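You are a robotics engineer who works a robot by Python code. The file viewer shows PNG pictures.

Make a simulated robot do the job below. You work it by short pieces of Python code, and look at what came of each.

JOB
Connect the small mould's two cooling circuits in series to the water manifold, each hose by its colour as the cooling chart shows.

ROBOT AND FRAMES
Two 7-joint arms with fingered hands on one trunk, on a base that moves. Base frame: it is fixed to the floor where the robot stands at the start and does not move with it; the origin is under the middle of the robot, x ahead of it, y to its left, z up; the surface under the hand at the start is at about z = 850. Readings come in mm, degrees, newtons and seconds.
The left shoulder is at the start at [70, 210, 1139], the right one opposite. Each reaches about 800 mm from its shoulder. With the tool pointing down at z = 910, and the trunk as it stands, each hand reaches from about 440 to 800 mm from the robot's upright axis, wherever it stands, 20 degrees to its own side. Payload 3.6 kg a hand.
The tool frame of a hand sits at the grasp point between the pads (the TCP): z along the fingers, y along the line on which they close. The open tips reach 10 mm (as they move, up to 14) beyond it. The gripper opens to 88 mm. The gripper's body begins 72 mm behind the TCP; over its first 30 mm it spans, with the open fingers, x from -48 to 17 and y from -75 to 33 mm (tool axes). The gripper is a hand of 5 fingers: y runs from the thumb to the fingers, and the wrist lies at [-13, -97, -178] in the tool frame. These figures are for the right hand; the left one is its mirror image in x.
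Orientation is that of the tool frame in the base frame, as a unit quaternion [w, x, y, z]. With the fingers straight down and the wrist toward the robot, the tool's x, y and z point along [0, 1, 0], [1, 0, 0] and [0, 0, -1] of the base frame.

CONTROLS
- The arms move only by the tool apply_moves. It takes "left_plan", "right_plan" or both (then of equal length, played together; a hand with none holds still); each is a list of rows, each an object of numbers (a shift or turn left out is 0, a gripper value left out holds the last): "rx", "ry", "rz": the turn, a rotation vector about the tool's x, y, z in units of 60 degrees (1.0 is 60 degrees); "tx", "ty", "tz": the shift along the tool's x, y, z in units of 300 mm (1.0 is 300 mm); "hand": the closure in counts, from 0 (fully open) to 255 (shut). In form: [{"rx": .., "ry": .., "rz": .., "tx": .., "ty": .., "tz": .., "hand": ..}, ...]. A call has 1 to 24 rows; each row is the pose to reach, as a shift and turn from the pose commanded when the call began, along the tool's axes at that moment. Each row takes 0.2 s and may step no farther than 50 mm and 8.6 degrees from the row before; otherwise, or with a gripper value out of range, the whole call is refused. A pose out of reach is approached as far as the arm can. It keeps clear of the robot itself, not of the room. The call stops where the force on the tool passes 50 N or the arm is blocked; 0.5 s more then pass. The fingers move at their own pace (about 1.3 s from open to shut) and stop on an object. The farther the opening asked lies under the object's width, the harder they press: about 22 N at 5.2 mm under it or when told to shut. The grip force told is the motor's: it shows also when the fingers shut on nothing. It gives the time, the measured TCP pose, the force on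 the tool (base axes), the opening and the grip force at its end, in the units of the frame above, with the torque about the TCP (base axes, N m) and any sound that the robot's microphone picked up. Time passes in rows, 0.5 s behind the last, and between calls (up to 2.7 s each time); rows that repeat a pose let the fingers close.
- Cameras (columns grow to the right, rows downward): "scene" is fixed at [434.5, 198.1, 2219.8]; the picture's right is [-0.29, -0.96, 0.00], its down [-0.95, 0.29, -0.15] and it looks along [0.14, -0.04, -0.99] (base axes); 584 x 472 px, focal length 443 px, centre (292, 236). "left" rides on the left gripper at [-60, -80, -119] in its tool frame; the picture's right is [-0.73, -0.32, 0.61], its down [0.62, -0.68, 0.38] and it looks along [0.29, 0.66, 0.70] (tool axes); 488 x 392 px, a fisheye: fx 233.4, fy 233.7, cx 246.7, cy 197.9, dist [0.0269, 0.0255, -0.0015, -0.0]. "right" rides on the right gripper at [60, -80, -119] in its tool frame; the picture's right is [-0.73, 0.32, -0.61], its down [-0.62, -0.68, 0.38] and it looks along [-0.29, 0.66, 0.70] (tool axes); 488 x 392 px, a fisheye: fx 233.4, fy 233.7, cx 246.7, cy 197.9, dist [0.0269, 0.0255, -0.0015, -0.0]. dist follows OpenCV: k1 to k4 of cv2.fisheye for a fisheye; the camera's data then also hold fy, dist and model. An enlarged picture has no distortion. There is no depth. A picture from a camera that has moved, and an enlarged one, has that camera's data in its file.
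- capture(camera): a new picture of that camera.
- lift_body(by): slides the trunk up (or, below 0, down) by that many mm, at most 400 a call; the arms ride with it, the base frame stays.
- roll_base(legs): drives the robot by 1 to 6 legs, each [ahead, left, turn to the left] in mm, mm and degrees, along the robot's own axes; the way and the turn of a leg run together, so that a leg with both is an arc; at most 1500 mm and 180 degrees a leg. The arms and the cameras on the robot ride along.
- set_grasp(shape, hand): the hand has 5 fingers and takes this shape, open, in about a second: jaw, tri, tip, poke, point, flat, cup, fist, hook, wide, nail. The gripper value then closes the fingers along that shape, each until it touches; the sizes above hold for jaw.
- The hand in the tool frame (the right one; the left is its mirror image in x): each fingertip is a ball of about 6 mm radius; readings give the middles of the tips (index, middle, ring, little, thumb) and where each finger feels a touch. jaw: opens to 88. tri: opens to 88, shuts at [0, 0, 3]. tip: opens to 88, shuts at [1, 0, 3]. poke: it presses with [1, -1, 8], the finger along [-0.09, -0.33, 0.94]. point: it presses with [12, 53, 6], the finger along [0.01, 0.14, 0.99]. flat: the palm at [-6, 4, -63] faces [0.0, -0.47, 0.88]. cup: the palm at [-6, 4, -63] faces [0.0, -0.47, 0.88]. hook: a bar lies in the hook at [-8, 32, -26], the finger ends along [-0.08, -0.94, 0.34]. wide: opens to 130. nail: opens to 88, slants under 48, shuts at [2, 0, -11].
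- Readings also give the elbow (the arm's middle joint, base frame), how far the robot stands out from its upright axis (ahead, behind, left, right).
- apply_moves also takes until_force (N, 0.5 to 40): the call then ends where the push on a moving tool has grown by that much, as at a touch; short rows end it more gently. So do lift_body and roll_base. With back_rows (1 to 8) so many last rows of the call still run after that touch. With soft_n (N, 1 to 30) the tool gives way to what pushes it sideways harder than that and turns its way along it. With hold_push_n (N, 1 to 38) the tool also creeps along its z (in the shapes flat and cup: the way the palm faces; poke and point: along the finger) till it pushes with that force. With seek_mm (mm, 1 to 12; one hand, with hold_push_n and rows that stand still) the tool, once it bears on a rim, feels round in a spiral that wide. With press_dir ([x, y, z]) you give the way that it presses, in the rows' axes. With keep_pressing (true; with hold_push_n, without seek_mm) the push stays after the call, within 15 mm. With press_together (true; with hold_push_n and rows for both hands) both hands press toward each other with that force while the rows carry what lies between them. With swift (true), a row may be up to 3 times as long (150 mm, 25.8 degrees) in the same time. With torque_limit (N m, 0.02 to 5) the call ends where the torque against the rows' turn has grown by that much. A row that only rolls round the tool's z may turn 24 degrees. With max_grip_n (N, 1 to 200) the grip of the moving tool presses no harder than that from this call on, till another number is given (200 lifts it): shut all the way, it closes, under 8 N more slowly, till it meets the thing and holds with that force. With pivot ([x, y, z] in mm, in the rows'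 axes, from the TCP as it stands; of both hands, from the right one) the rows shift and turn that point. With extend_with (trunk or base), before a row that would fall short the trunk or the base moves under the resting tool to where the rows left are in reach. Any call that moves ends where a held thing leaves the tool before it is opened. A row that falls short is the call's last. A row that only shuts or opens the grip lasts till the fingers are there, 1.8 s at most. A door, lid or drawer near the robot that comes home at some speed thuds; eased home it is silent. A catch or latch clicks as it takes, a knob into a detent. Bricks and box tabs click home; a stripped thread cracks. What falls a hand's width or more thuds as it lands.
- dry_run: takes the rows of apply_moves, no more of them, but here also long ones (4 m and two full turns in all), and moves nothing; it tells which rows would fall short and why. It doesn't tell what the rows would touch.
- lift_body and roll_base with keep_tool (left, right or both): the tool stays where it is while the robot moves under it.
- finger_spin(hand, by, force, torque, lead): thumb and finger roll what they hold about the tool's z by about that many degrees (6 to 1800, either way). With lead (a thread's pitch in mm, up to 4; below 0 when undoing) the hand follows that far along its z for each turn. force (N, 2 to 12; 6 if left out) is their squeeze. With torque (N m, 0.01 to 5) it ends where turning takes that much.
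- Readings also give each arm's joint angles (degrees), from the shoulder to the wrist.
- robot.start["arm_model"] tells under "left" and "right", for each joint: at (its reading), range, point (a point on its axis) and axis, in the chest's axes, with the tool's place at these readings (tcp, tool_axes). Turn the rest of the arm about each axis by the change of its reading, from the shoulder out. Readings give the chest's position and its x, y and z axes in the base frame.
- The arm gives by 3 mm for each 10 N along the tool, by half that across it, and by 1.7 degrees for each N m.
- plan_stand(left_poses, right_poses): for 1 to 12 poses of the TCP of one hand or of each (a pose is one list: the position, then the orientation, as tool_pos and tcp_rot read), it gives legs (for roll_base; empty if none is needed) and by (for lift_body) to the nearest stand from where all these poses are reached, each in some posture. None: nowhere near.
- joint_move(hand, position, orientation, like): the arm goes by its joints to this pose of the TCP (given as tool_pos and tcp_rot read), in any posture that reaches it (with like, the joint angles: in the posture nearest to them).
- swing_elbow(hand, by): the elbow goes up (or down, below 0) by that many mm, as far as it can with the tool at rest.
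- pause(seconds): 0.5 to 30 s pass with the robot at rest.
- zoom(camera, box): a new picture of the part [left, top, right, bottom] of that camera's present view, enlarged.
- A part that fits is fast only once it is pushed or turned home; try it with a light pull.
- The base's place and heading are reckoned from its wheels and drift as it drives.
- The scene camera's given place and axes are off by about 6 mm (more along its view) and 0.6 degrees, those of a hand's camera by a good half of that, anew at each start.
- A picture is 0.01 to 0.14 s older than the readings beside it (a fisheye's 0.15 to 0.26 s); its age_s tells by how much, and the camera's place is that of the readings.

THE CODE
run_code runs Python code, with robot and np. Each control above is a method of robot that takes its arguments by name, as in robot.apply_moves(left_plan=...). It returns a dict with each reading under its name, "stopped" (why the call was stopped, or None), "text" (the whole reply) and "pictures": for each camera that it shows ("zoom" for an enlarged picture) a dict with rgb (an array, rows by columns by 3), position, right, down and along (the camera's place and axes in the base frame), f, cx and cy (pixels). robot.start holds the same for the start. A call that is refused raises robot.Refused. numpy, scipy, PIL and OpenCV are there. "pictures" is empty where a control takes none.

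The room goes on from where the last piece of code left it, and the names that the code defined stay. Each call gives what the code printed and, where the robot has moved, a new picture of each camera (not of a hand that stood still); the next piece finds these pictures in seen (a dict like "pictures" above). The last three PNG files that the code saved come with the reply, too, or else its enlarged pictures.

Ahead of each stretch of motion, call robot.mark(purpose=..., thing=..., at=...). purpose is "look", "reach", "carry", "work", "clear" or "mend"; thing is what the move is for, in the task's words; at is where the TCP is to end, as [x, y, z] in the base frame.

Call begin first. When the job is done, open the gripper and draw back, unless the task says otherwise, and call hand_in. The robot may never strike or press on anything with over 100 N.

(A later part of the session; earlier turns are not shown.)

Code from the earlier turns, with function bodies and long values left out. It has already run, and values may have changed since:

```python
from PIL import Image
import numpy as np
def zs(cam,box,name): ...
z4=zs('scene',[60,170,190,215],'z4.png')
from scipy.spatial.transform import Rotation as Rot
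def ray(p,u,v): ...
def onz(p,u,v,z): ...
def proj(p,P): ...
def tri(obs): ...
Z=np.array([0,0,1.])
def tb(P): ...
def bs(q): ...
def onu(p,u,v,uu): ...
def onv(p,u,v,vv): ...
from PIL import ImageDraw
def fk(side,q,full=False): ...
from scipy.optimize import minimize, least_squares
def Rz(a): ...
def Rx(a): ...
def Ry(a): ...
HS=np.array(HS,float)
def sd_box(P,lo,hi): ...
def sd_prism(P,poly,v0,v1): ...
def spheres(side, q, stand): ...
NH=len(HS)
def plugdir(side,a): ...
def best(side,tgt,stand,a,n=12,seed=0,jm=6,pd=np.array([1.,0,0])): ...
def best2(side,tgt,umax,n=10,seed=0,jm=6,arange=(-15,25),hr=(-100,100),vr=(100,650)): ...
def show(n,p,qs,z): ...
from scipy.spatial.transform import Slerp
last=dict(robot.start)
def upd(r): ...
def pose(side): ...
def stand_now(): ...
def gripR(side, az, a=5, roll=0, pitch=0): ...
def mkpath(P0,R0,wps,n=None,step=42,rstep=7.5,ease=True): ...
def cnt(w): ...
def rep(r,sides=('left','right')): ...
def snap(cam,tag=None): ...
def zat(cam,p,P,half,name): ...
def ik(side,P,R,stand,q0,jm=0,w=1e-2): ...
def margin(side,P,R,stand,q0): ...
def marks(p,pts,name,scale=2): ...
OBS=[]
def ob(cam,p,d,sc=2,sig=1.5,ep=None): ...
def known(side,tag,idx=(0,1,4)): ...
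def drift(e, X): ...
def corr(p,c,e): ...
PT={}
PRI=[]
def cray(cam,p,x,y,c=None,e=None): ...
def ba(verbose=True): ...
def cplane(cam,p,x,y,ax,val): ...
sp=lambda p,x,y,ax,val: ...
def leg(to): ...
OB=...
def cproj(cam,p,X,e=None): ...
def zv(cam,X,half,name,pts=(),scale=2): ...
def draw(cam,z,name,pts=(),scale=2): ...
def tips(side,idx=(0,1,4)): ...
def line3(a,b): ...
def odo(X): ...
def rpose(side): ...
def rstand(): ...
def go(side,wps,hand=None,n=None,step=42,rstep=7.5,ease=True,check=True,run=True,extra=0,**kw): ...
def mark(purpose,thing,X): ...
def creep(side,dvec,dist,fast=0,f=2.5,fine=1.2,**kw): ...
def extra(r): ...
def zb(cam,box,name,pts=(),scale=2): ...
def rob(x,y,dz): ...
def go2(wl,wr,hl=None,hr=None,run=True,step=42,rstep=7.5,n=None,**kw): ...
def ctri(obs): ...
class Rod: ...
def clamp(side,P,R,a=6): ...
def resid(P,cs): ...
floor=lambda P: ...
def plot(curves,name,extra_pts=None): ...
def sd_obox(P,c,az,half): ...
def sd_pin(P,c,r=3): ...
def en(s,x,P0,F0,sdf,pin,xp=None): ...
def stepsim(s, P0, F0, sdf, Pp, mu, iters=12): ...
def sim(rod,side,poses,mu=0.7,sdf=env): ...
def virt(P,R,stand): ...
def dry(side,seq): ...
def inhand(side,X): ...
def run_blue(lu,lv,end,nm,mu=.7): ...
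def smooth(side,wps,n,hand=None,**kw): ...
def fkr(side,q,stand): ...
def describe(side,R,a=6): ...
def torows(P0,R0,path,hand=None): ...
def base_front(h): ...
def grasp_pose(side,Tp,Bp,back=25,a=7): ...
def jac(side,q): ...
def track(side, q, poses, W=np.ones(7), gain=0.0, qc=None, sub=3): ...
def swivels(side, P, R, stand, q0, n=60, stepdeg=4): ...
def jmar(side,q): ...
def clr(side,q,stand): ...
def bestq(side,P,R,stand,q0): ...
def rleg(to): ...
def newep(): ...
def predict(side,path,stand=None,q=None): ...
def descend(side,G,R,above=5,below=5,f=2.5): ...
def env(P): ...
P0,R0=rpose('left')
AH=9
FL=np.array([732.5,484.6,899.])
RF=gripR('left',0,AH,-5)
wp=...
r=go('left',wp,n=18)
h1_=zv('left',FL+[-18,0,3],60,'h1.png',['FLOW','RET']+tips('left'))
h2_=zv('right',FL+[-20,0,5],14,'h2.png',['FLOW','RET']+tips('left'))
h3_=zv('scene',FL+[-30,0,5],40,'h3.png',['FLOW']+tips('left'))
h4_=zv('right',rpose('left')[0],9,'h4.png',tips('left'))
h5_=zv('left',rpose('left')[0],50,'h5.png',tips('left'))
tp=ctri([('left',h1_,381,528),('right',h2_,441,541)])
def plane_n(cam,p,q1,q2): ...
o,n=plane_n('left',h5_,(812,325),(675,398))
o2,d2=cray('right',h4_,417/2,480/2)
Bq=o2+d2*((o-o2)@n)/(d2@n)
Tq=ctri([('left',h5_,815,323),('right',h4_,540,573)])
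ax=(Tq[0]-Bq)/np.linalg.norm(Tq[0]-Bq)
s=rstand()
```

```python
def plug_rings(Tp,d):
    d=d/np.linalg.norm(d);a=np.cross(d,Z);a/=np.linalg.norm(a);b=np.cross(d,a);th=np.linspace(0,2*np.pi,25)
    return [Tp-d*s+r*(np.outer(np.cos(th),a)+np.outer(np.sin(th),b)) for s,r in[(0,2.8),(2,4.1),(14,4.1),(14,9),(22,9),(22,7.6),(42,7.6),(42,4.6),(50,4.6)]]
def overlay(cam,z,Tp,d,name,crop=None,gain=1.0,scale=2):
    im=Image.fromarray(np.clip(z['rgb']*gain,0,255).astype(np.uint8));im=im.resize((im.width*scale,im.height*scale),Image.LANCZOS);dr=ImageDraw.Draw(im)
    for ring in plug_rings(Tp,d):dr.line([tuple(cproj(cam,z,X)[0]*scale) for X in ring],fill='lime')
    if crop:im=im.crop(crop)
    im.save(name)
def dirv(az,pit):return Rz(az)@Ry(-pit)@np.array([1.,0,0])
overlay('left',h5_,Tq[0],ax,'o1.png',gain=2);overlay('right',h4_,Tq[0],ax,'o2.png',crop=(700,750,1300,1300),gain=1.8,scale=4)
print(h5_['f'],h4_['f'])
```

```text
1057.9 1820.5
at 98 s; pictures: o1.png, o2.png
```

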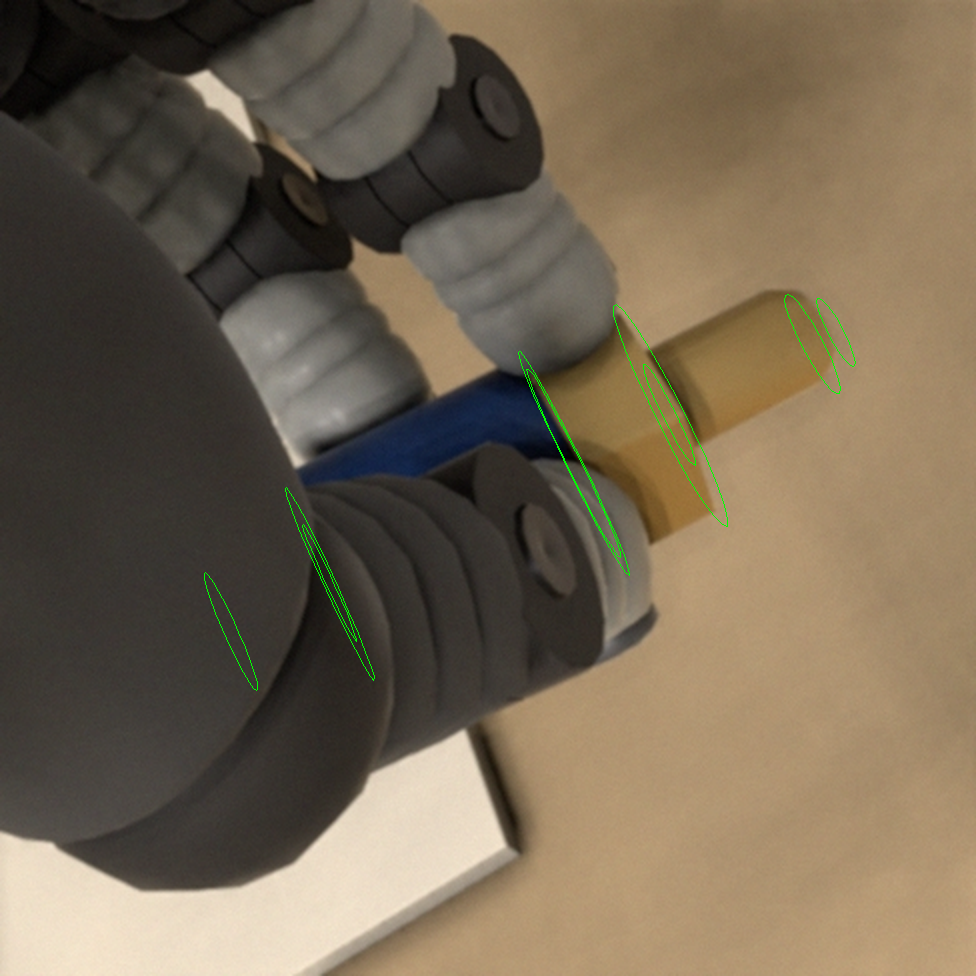

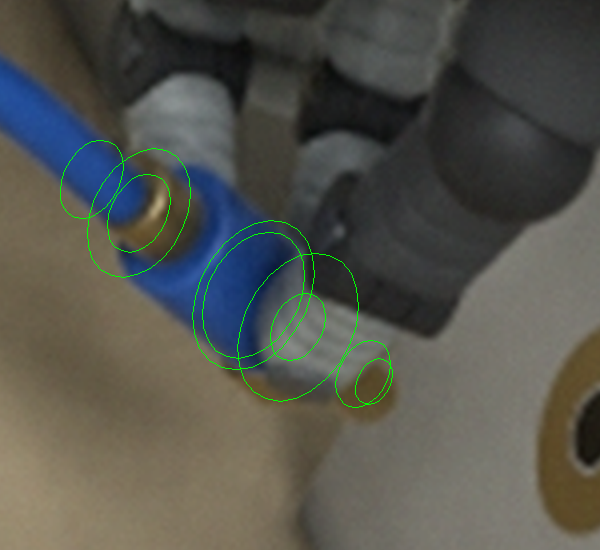

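```python
def fitplug(pts,edges,T0,az0=0,p0=0,offs=True):
    # pts: (cam,pic,x,y,s) axis points s mm behind the tip; edges: (cam,pic,x,y,r) silhouette points; pixel values at scale 2
    def f(x):
        Tp=x[:3];d=dirv(x[3],x[4]);res=[]
        sh=lambda cam:(x[5:8] if cam=='right' and offs else np.zeros(3))
        for cam,p,u,v,s in pts:
            o,r=cray(cam,p,u/2,v/2);w=Tp-d*s-o-sh(cam);res+=list((w-r*(w@r))/.4)
        for cam,p,u,v,rad in edges:
            o,r=cray(cam,p,u/2,v/2);n=np.cross(r,d);n/=np.linalg.norm(n);res.append((abs((Tp-o-sh(cam))@n)-rad)/.3)
        return np.r_[res,x[5:8]/1.5]
    s=least_squares(f,np.r_[T0,az0,p0,0,0,0]);return s.x[:3],s.x[3],s.x[4],s.x[5:8],np.abs(s.fun).max()
Tp,az_,pi_,sh,e=fitplug([('left',h5_,818,322,.5),('left',h5_,676,397,14),('right',h4_,536,574,1.5),('right',h4_,415,479,50),('right',h4_,431,490,42)],
  [('left',h5_,510,372,7.6),('left',h5_,305,466,7.6),('left',h5_,655,351,4.1),('left',h5_,755,295,4.1),('left',h5_,702,440,4.1),('left',h5_,810,385,4.1)],Tq[0],5,-20)
print(Tp,az_,pi_,sh,e,inhand('left',Tp))
overlay('left',h5_,Tp,dirv(az_,pi_),'o1.png',gain=2);overlay('right',h4_,Tp-sh,dirv(az_,pi_),'o2.png',crop=(700,750,1300,1300),gain=1.8,scale=4)
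```

```text
[706.8 491.8 887.5] 8.469351898937123 -20.060405155071777 [-2.6  2.   0.4] 1.728273982413134 [-20.9   6.3  24. ]
at 98 s; pictures: o1.png, o2.png
```

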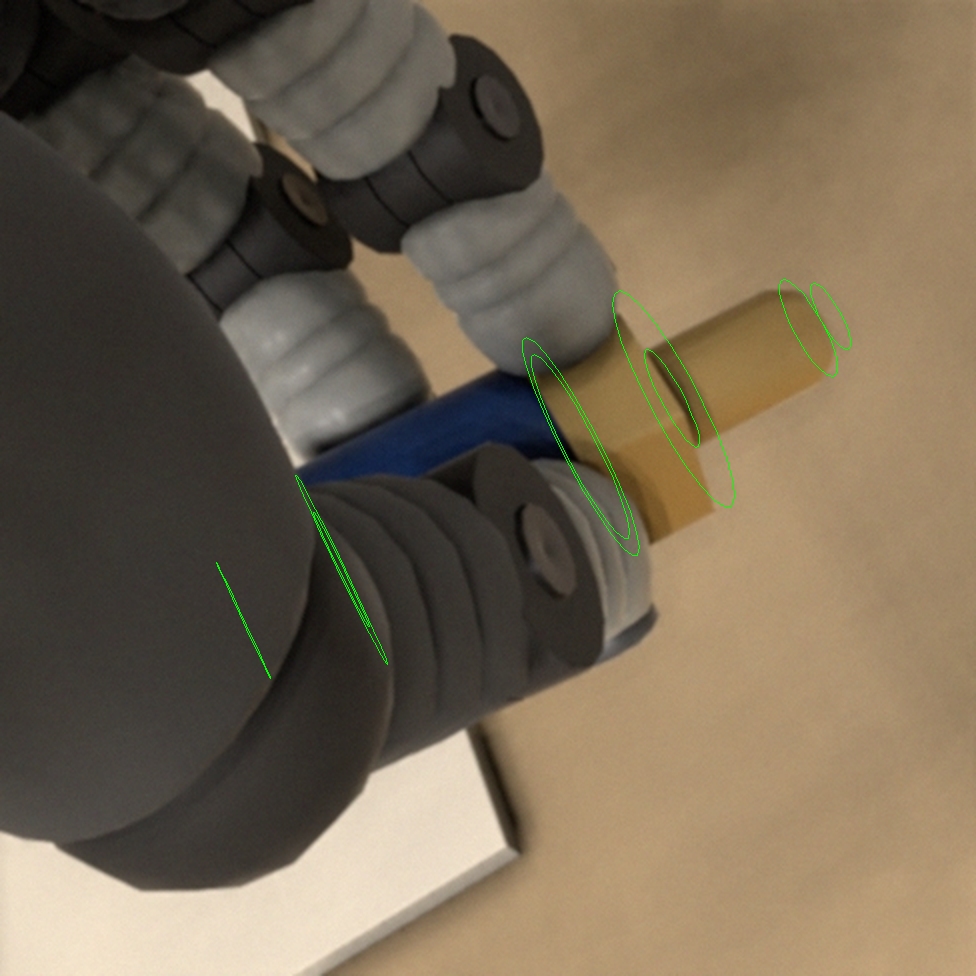

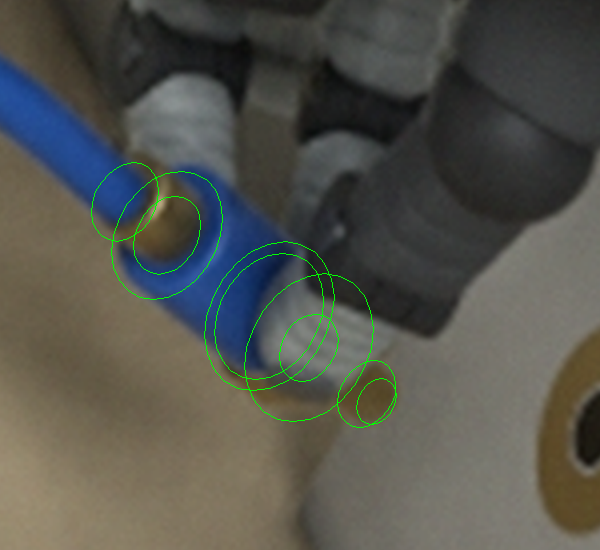

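```python
def align(side,Tp,d,roll=0.,frac=1.):
    P,R=rpose(side);ax=np.cross(d,[1,0,0]);an=np.arcsin(np.linalg.norm(ax));Q=Rx(roll)@Rot.from_rotvec(ax/np.linalg.norm(ax)*an*frac).as_matrix()
    return Q@R,R.T@(Tp-P)
FL=np.array([732.5,485,897.7]);Tp=np.array([707,490.7,888.2]);d=dirv(7.5,-20)
P0,R0=rpose('left')
for ro in(8,0,-5,-10):
    Rn,tl=align('left',Tp,d,ro)
    pth=mkpath(P0,R0,[(FL+[-9,0,0]-Rn@tl,Rn)],n=6)+[(FL+[x,0,0]-Rn@tl,Rn) for x in(0,7,14)]
    qs,c=predict('left',pth);print(ro,describe('left',Rn,29),qs[5],qs[-1],c,robot.dry_run(left_plan=torows(P0,R0,pth))['text'].split('\n')[0][:90])
```

```text
8 az -5 pitch -1 j7 [0.44, 0.72, -0.54] [  77.6   56.1 -125.2   83.3   34.6  -80.   171.3] [  77.    53.3 -124.5   77.5   36.1  -77.9  169.2] [29, 32, 36, 39, 36, 34, 33, 32, 31] every row is in reach
0 az -5 pitch -0 j7 [0.44, 0.64, -0.63] [  76.    61.4 -119.6   86.5   34.2  -75.4  170.8] [  75.8   58.6 -118.9   80.2   36.2  -72.6  167.9] [28, 29, 29, 30, 26, 25, 22, 21, 20] every row is in reach
-5 az -5 pitch 0 j7 [0.44, 0.58, -0.68] [  75.8   64.2 -117.7   87.7   35.2  -71.1  170.3] [  75.7   61.3 -117.1   81.4   37.4  -68.5  167.4] [28, 26, 24, 24, 20, 20, 16, 13, 11] every row is in reach
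-10 az -5 pitch 1 j7 [0.44, 0.52, -0.73] [  79.8   65.8 -122.1   88.5   37.9  -65.4  171.5] [  79.5   62.8 -121.5   82.2   40.6  -62.8  168.5] [27, 23, 20, 18, 12, 11, 9, 7, 6] every row is in reach
at 98 s; pictures: scene
```

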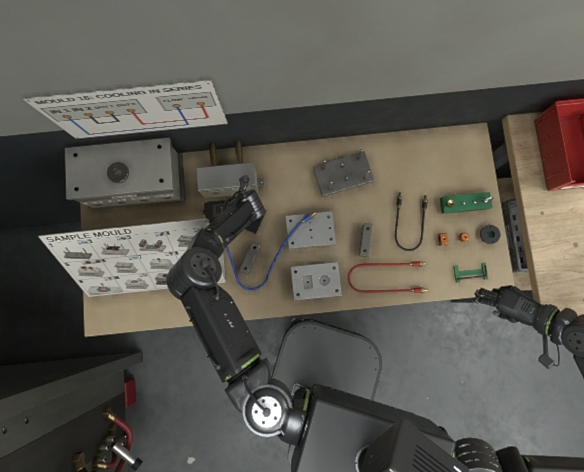

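```python
Rn,tl=align('left',Tp,d,0,0.9)
r=go('left',[(FL+[-9,0,0]-Rn@tl,Rn)],n=7);print(extra(r),clr('left',last['left_joint angles'],rstand()))
i1=zv('left',FL+[-14,0,0],50,'i1.png',['FLOW']);i2=zv('right',FL+[-20,0,5],9,'i2.png',['FLOW'])
P,R=rpose('left');dl=rpose('left')[1].T@(Rn@R0.T@d)
overlay('left',i1,P+R@tl,R@dl,'i1.png',gain=1.5);overlay('right',i2,P+R@tl,R@dl,'i2.png',crop=(500,500,1476,1476),gain=1.8,scale=4)
```

```text
t 99.8 stopped None stand [  42.5  182.6  -23.1 1301.9]
left P [696.8 474.7 908.7] F [-0.3  0.6  0.2] w 6.7 g 18.6 q [81.2, 59.7, -126.6, 85.4, 39.2, -73.3, 170.8]
 room [693.7 481.7 908.7] []
["left joints allow a turn about the tool's z of: [130.0, -20.0]"] 25.038489612949803
i1.png FLOW 615 377
i2.png FLOW 548 526
at 100 s; pictures: scene, left, i1.png, i2.png
```

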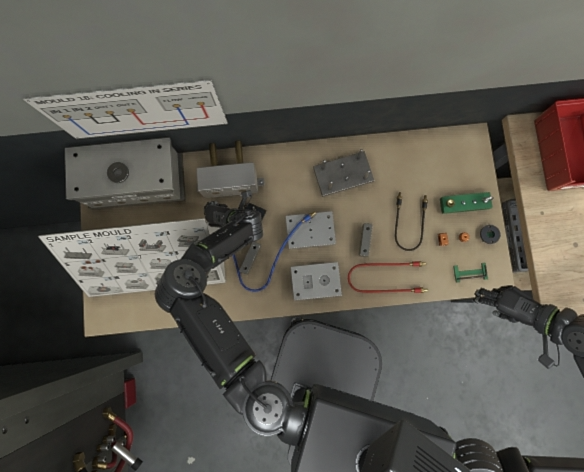

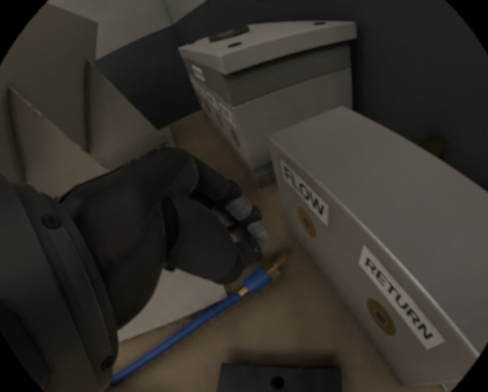

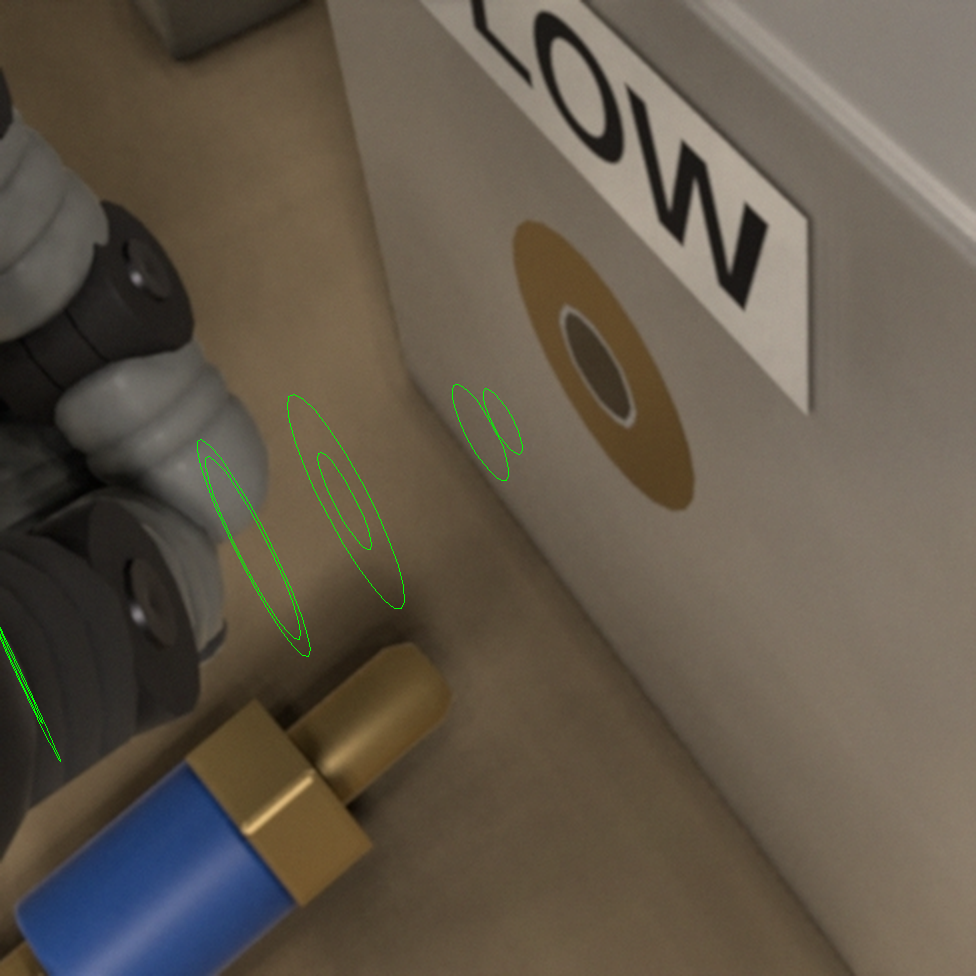

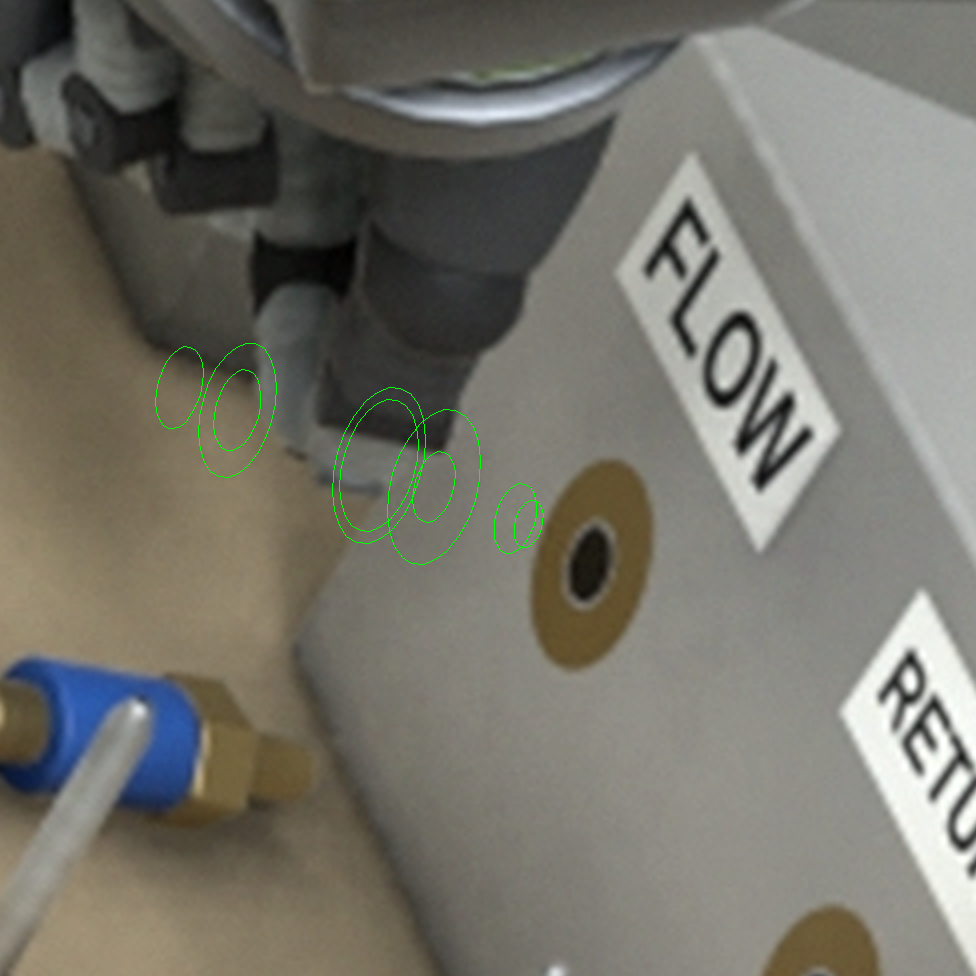

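```python
ob('left',i1,{'FLOW':(597,365)},sig=1);ob('right',i2,{'FLOW':(1091,1064)},sc=4,sig=.7)
ob('left',h1_,{'FLOW':(612,368)},sig=2);ob('right',h2_,{'FLOW':(549,555),'RET':(661,780),'bp1':(532,760),'bp2':(323,628),'OUT2':(284,20),'mtr':(850,748)},sig=1)
ob('scene',z4,{'IN1':(171,292),'IN2':(275,282),'OUT1':(378,272),'OUT2':(481,262)},sc=1,sig=1)
j1=zv('left',np.array([693,487,858.]),45,'j1.png');j2=zv('right',np.array([693,487,858.]),9,'j2.png')
j3=zb('left',[175,50,275,150],'j3.png')
```

```text
at 100 s; pictures: j1.png, j2.png, j3.png
```

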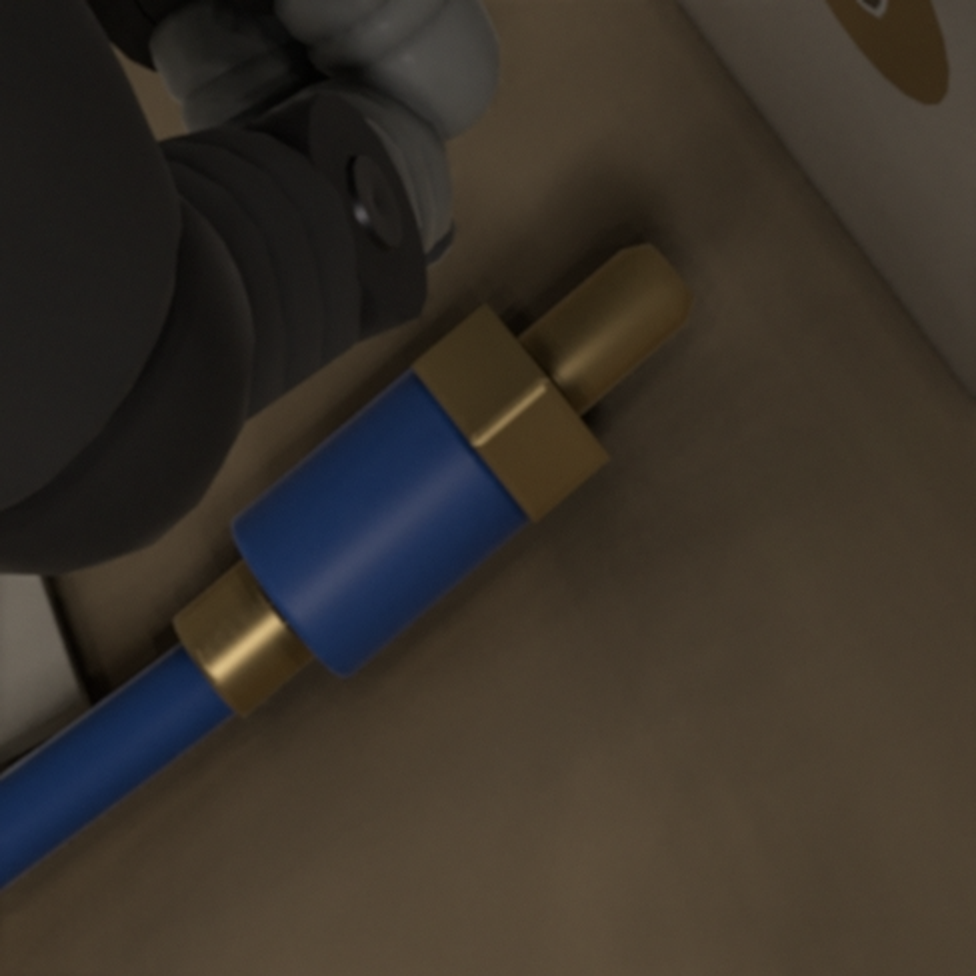

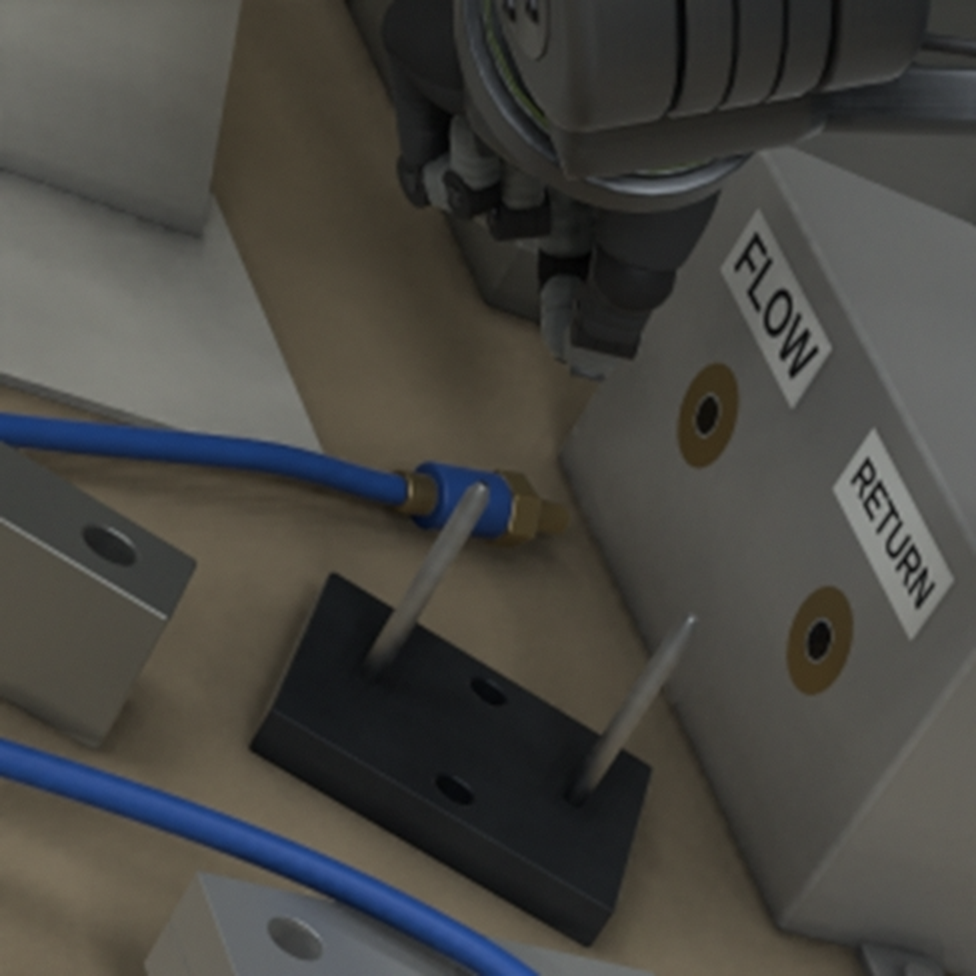

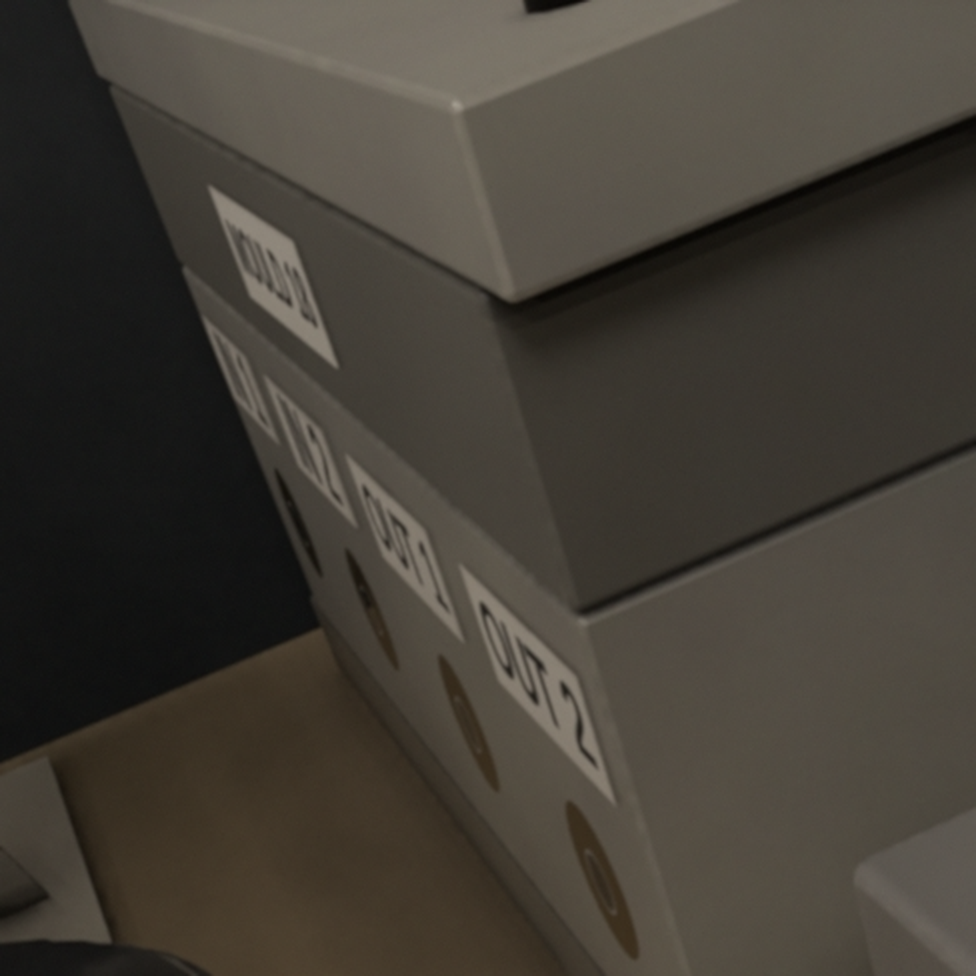

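```python
ob('left',j3,{'IN1':(298,522),'IN2':(372,610),'OUT1':(469,723),'OUT2':(602,878),'mo_r':(456,105)},sig=1);ob('scene',z4,{'mo_r':(506,217)},sc=1,sig=1)
ob('left',j1,{'a2T':(674,268),'a2B':(208,669)},sig=1);ob('right',j2,{'a2T':(568,517),'a2B':(405,492)},sig=1)
ba()
for k in('a2T','a2B','FLOW','RET','OUT2','OUT1','IN2','IN1','mo_r'):print(k,PT[k])
GA,RA,azA=grasp_pose('left',PT['a2T'],PT['a2B'],back=31,a=3);print(GA,azA)
P0,R0=rpose('left');pth=mkpath(P0,R0,[(GA+[0,0,30],RA),(GA+[0,0,-8],RA)],n=8);qs,c=predict('left',pth);print(qs[-1],c,robot.dry_run(left_plan=torows(P0,R0,pth))['text'].split('\n')[0])
```

```text
{'scene': [-0.23, 0.39, 3.4, -0.31, -0.39, 0.02], 'left': [-2.35, 0.69, 4.65, 0.11, -0.09, -0.11], 'right': [0.26, -3.71, -2.0, 0.33, -0.15, 0.21]} {0: [0.0, 0.0, 0.0], 1: [-1.27, 0.98, -0.17], 2: [-2.04, 4.91, 0.47]}
rms 4.040505094649701 bad [('left', 'aT', 2.8), ('right', 'OUT2', 53.4), ('left', 'OUT2', 3.3), ('right', 'a2T', 2.9), ('right', 'a2B', 3.0)]
a2T [717.3 491.7 856.8]
a2B [666.7 478.4 858.6]
FLOW [732.8 485.  898.1]
RET [732.5 404.7 899.5]
OUT2 [731.9 636.1 899.9]
OUT1 [733.1 704.9 899.6]
IN2 [733.1 774.9 899.6]
IN1 [733.3 845.4 899.8]
mo_r [ 733.2  589.6 1002.2]
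[687.3 483.8 861.2] 14.771093847017651
[  70.    43.1 -117.8   45.4   78.8  -75.1  142.3] [26, 24, 21, 17, 15, 15, 14, 11] every row is in reach
at 100 s; pictures: scene
```

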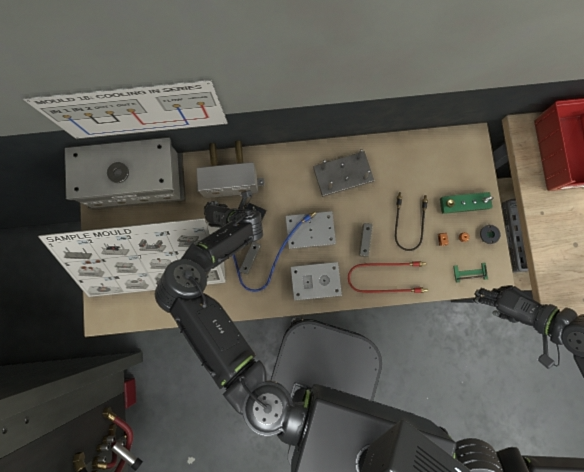

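```python
OBS[:]=[(o[0],o[1],'OUT1',*o[3:]) if (o[0]=='right' and o[2]=='OUT2') else o for o in OBS]
def port_prior(Pp,D):
    ks=['FLOW','RET','OUT2','OUT1','IN2','IN1'];z=np.array([Pp[k][2] for k in ks]);return (z-z.mean())/.3
PRI.append(port_prior);ba()
for k in('a2T','a2B','FLOW','RET','OUT2','OUT1','IN2','IN1'):print(k,PT[k])
GA,RA,azA=grasp_pose('left',PT['a2T'],PT['a2B'],back=31,a=3)
def clrs(side,q,stand):
    X,r,_,_=spheres(side,q,stand);return {k:(round(float((f(X)-r).min())),int((f(X)-r).argmin())) for k,f in OB.items() if k!='table'}
print(NH,clrs('left',qs[-1],rstand()))
mark('mend','blue hose plug',GA)
r=upd(robot.set_grasp(shape='nail',hand='left'));print(last['left_fingertips'],extra(r))
r=go('left',[(GA+[0,0,28],RA)],n=6,hand=(60,cnt(26)));print(last['left_fingertips'],clrs('left',last['left_joint angles'],rstand()))
k1=zv('left',GA+[0,0,15],60,'k1.png',['a2T','a2B']+tips('left'));k2=zv('right',GA+[0,0,20],10,'k2.png',['a2T','a2B']+tips('left'))
```

```text
{'scene': [-1.8, 0.61, 3.98, -0.3, -0.32, 0.01], 'left': [-2.57, 0.8, 5.12, 0.12, -0.03, -0.12], 'right': [0.4, -3.16, -1.98, 0.41, -0.17, 0.22]} {0: [0.0, 0.0, 0.0], 1: [-1.31, 0.84, -0.16], 2: [-2.19, 4.59, 0.51]}
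rms 0.8543432368124839 bad [('left', 'aT', 3.1), ('right', 'aT', 2.5)]
a2T [716.8 491.4 857.4]
a2B [666.4 478.3 858.8]
FLOW [732.  484.4 899.2]
RET [732.2 404.7 899.4]
OUT2 [732.7 634.7 899.4]
OUT1 [732.6 704.6 899.3]
IN2 [732.8 774.4 899.3]
IN1 [733.  844.9 899.4]
27 {'card': (17, 33), 'mould': (77, 9), 'manif': (11, 25)}
[[-1.6, 48.2, 3.4], [8.4, -4.6, -36.7], [21.1, -5.5, -46.7], [30.2, -5.4, -52.6], [0.0, -47.5, 2.0]] []
t 102.8 stopped None stand [  42.7  182.7  -23.1 1301.9]
left P [690.9 478.6 890.4] F [ 0.6  0.  -0.3] w 29.0 g 6.8 q [75.5, 48.9, -116.5, 55.4, 75.5, -79.7, 144.0]
 room [688.  484.9 890.4] []
[[-2.5, 19.1, -11.6], [7.8, -2.8, -38.6], [21.1, -5.5, -46.7], [30.2, -5.4, -52.6], [-0.9, -22.0, -12.6]] {'card': (12, 32), 'mould': (75, 9), 'manif': (20, 6)}
k1.png a2T 823 319
k1.png a2B 395 603
k2.png a2T 533 582
k2.png a2B 371 556
at 103 s; pictures: scene, left, k1.png, k2.png
```

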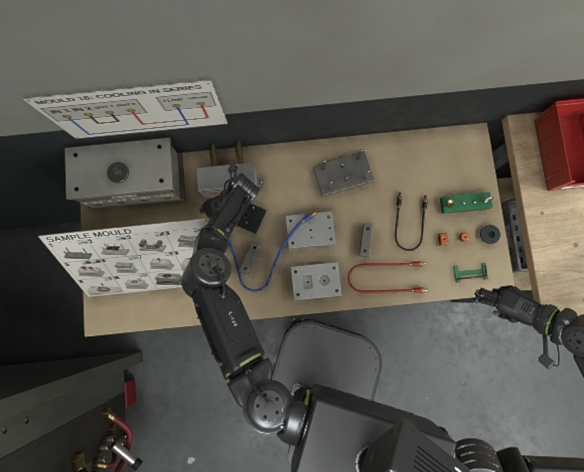

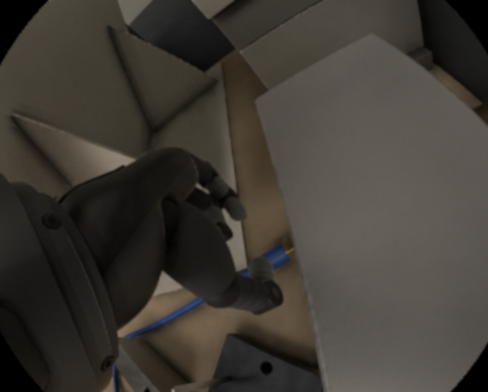

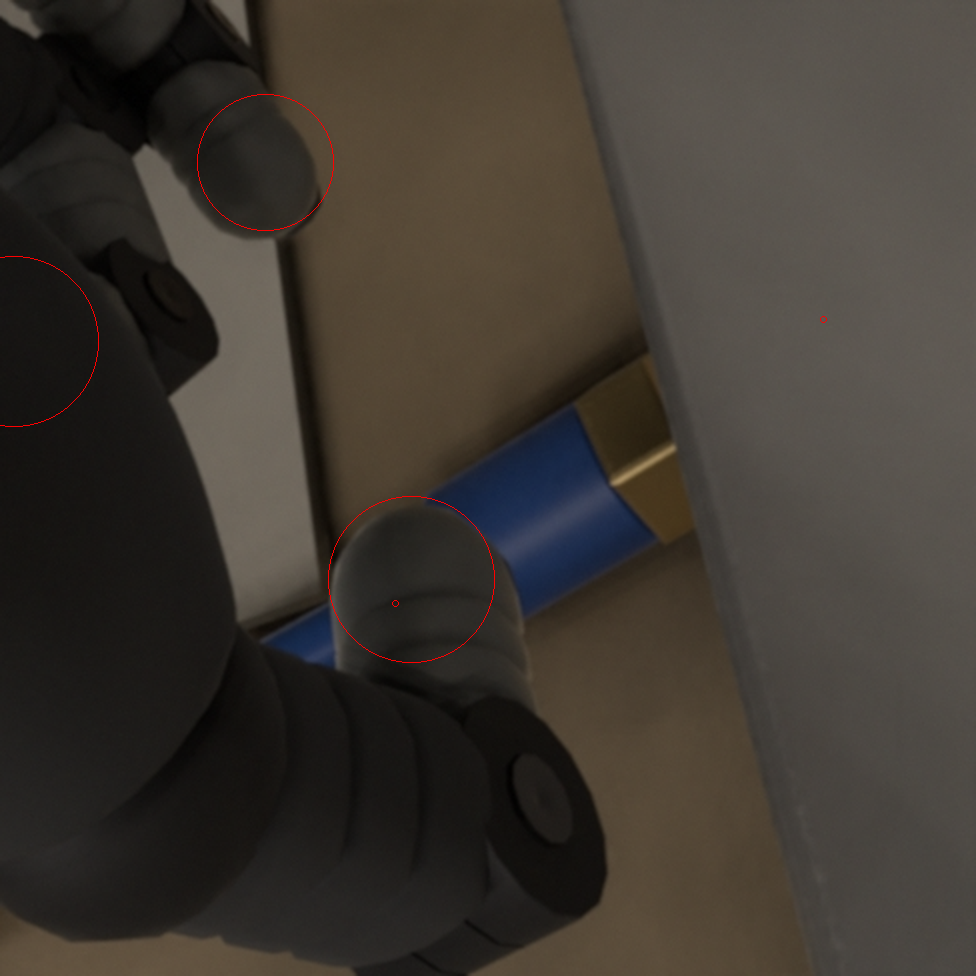

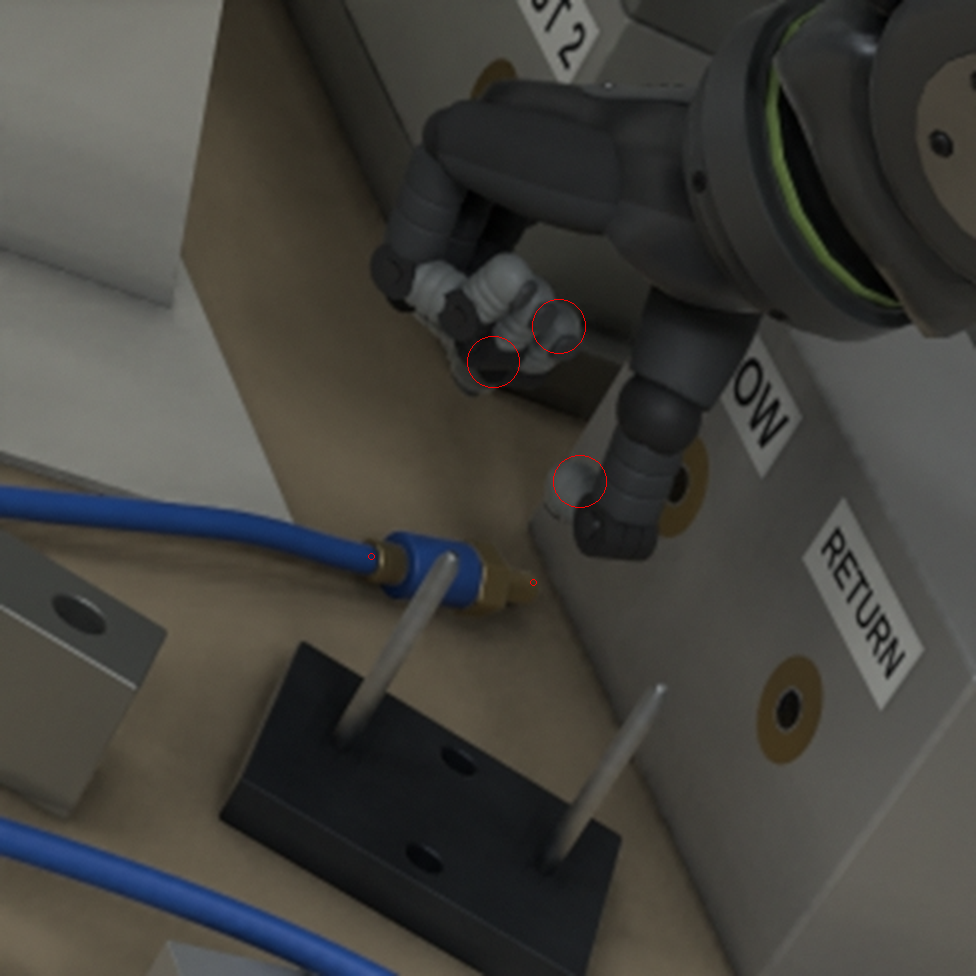

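```python
def armpts(side):
    X,r,P,R=spheres(side,last[side+'_joint angles'],rstand());X=X+(rpose(side)[0]-P);return [np.r_[x,y] for x,y in zip(X,r)]
A=armpts('left');cardl=[np.array([610,v,1117.5]) for v in np.arange(484,700,20)]
m1=zv('right',np.array([640,430,1090.]),55,'m1.png',A[24:]+cardl);m2=zv('scene',np.array([620,430,1090.]),65,'m2.png',A[24:]+cardl)
print(rpose('left')[0]-fkr('left',last['left_joint angles'],rstand())[0])
```

```text
[-0.5 -0.1 -1.4]
at 103 s; pictures: m1.png, m2.png
```

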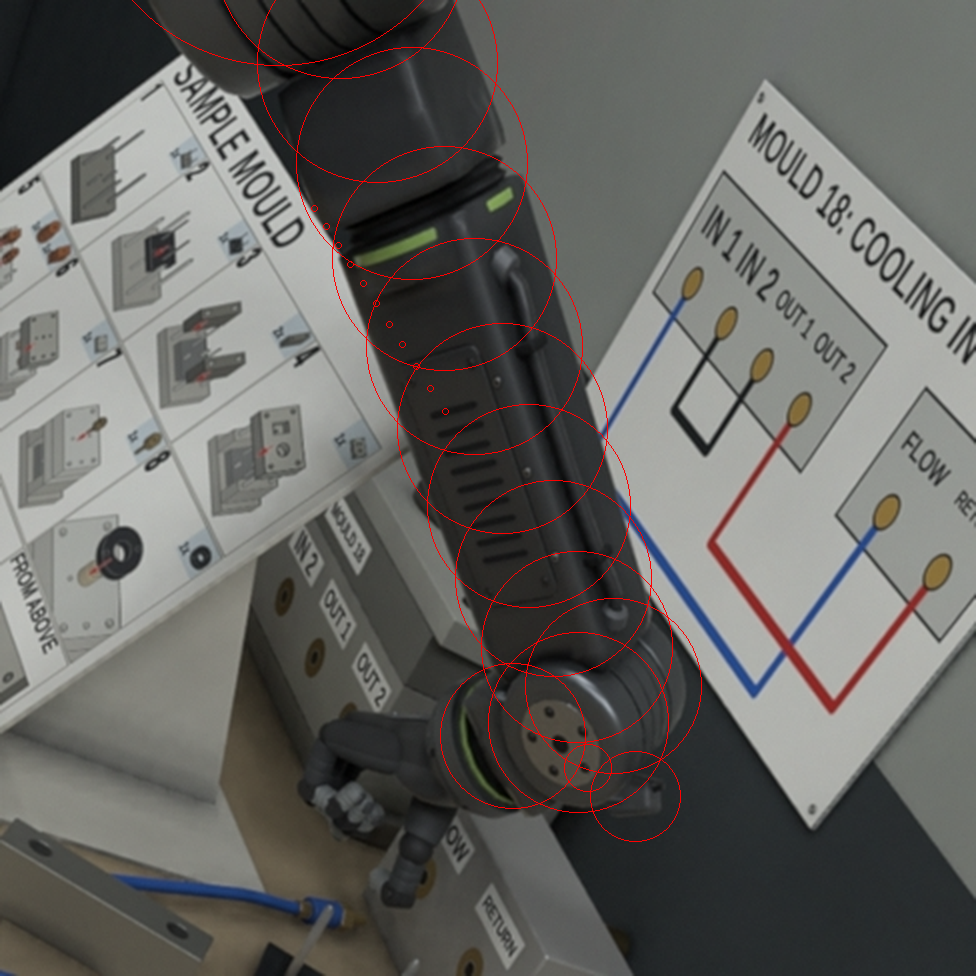

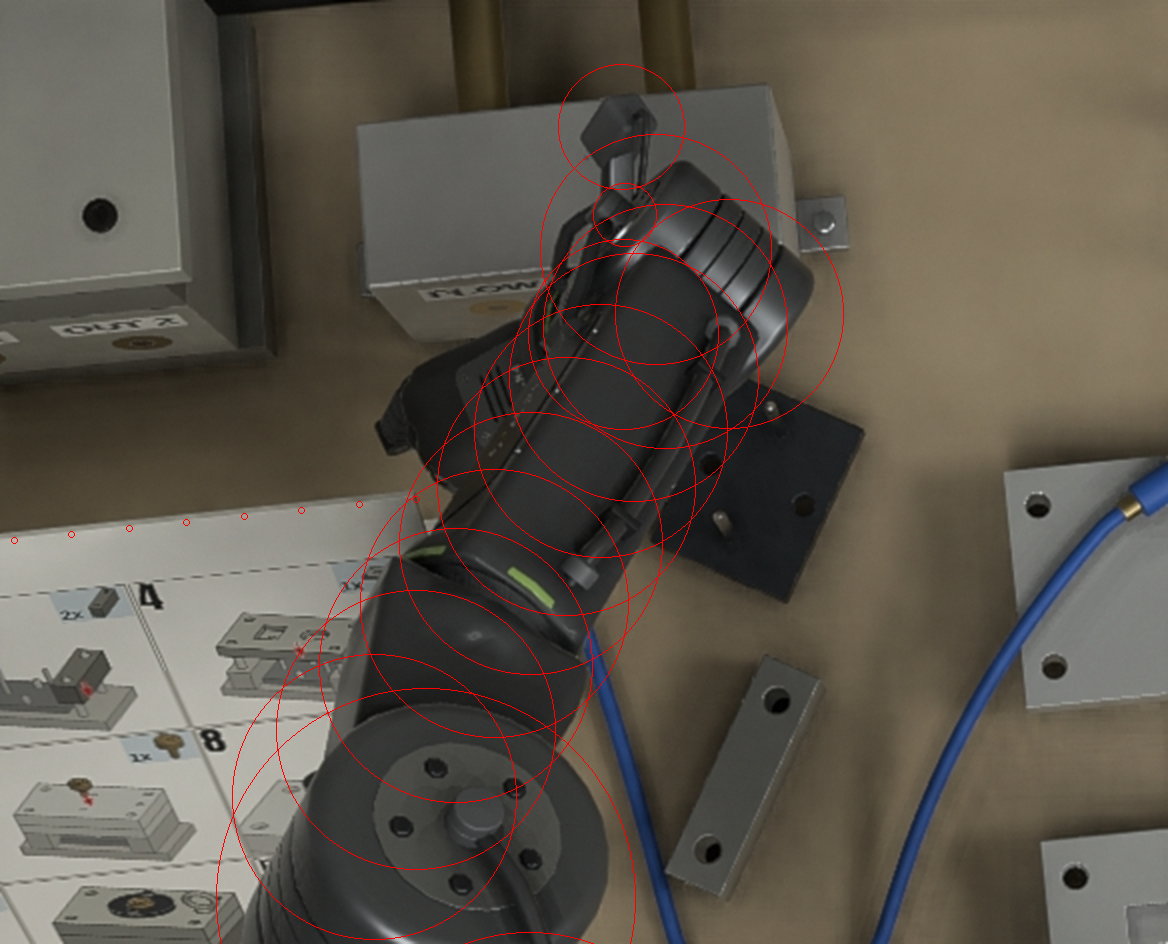

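```python
HS[25]=(63,-87,-126,17)
s=rstand();q=np.array(last['left_joint angles']);P0,R0=rpose('left')
GN=np.r_[GA[:2],844.];RN=gripR('left',azA,5)
GN[:2]-=(RN@np.array([-1,0,-12.]))[:2]
def elb(side,q,stand):return Rz(stand[2])@fk(side,q,True)[2][3]+np.array([stand[0],stand[1],stand[3]])
for q1 in sorted(swivels('left',P0,R0,s,q,n=6,stepdeg=6),key=lambda x:-x[2])[6:]:
    qs,c=predict('left',mkpath(P0,R0,[(GN,RN)],n=6),q=q1);print(q1.round(0),elb('left',q1,s).round(0),qs[-1].round(0),clrs('left',qs[-1],s))
```

```text
[  75.   49. -117.   55.   76.  -80.  144.] [ 464.  468. 1233.] [  68.   43. -116.   46.   76.  -74.  145.] {'card': (17, 33), 'mould': (78, 8), 'manif': (7, 25)}
[  77.   48. -121.   55.   78.  -78.  144.] [ 466.  464. 1238.] [  70.   43. -121.   46.   79.  -72.  145.] {'card': (18, 33), 'mould': (78, 8), 'manif': (7, 25)}
[  79.   47. -126.   55.   81.  -77.  145.] [ 469.  460. 1243.] [  71.   42. -125.   46.   82.  -71.  146.] {'card': (20, 33), 'mould': (78, 8), 'manif': (7, 25)}
[  81.   46. -130.   55.   85.  -75.  145.] [ 471.  456. 1248.] [  73.   41. -129.   46.   85.  -70.  146.] {'card': (23, 33), 'mould': (78, 8), 'manif': (7, 25)}
[  83.   45. -134.   55.   88.  -73.  145.] [ 474.  452. 1252.] [  74.   40. -133.   46.   89.  -68.  146.] {'card': (25, 33), 'mould': (78, 8), 'manif': (7, 25)}
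[  84.   44. -139.   55.   91.  -72.  145.] [ 476.  447. 1257.] [  76.   39. -138.   46.   92.  -67.  146.] {'card': (28, 33), 'mould': (78, 8), 'manif': (7, 25)}
[  86.   42. -143.   55.   94.  -70.  145.] [ 479.  441. 1261.] [  77.   38. -142.   46.   95.  -65.  146.] {'card': (31, 33), 'mould': (78, 8), 'manif': (7, 25)}
at 103 s; pictures: none, as the robot has not moved
```

```python
GN[:2]-=(RN@np.array([0,-1.2,0]))[:2];GN[2]=845
def descend(side,G,R,above=5,below=5,f=2.5):
    P0,R0=rpose(side);n=int(np.ceil((P0[2]-G[2]-above)/5));path=[]
    for i in range(1,n+1):
        t=min(1,i/max(1,n*0.5));P=P0+(G-P0)*t;P[2]=P0[2]+(G[2]+above-P0[2])*i/n;path.append((P,Slerp([0,1],Rot.from_matrix([R0,R]))(t).as_matrix()))
    for dz in np.arange(above-1.2,-below,-1.2):path.append((G+[0,0,dz],R))
    r=upd(robot.apply_moves(**{side+'_plan':torows(P0,R0,path[:24])},until_force=f));rep(r,(side,));print(' room',rpose(side)[0],extra(r)[:2]);return r
r=descend('left',GN,RN,above=7,below=5,f=3);print(last['left_fingertips'])
k3=zv('left',GA+[0,0,0],60,'k3.png',['a2T','a2B']+tips('left',(0,4)));k4=zv('right',GA+[0,0,5],9,'k4.png',['a2T','a2B']+tips('left',(0,4)))
```

```text
t 106.3 stopped stopped in row 15 (left hand): the force on the tool changed by as much as was asked; the commanded pose now lies on the row's line, as far along as the tool got stand [  42.3  182.2  -23.1 1297. ]
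left P [689.8 476.6 846.9] F [ 0.3 -0.6  0.9] w 25.3 g 0.0 q [71.0, 44.2, -119.6, 48.7, 77.7, -73.5, 145.9]
 room [686.9 482.9 846.9] ['left_touch: [-, [8.1, 4.4, -19.5], -, -, -]', "left joints allow a turn about the tool's z of: [180.0, -20.0]"]
[[-2.1, 18.9, -10.0], [7.6, -2.8, -40.2], [21.1, -5.5, -46.7], [30.2, -5.4, -52.6], [-0.4, -20.3, -11.1]]
k3.png a2T 841 252
k3.png a2B 312 611
k4.png a2T 565 531
k4.png a2B 403 505
at 106 s; pictures: scene, left, k3.png, k4.png
```

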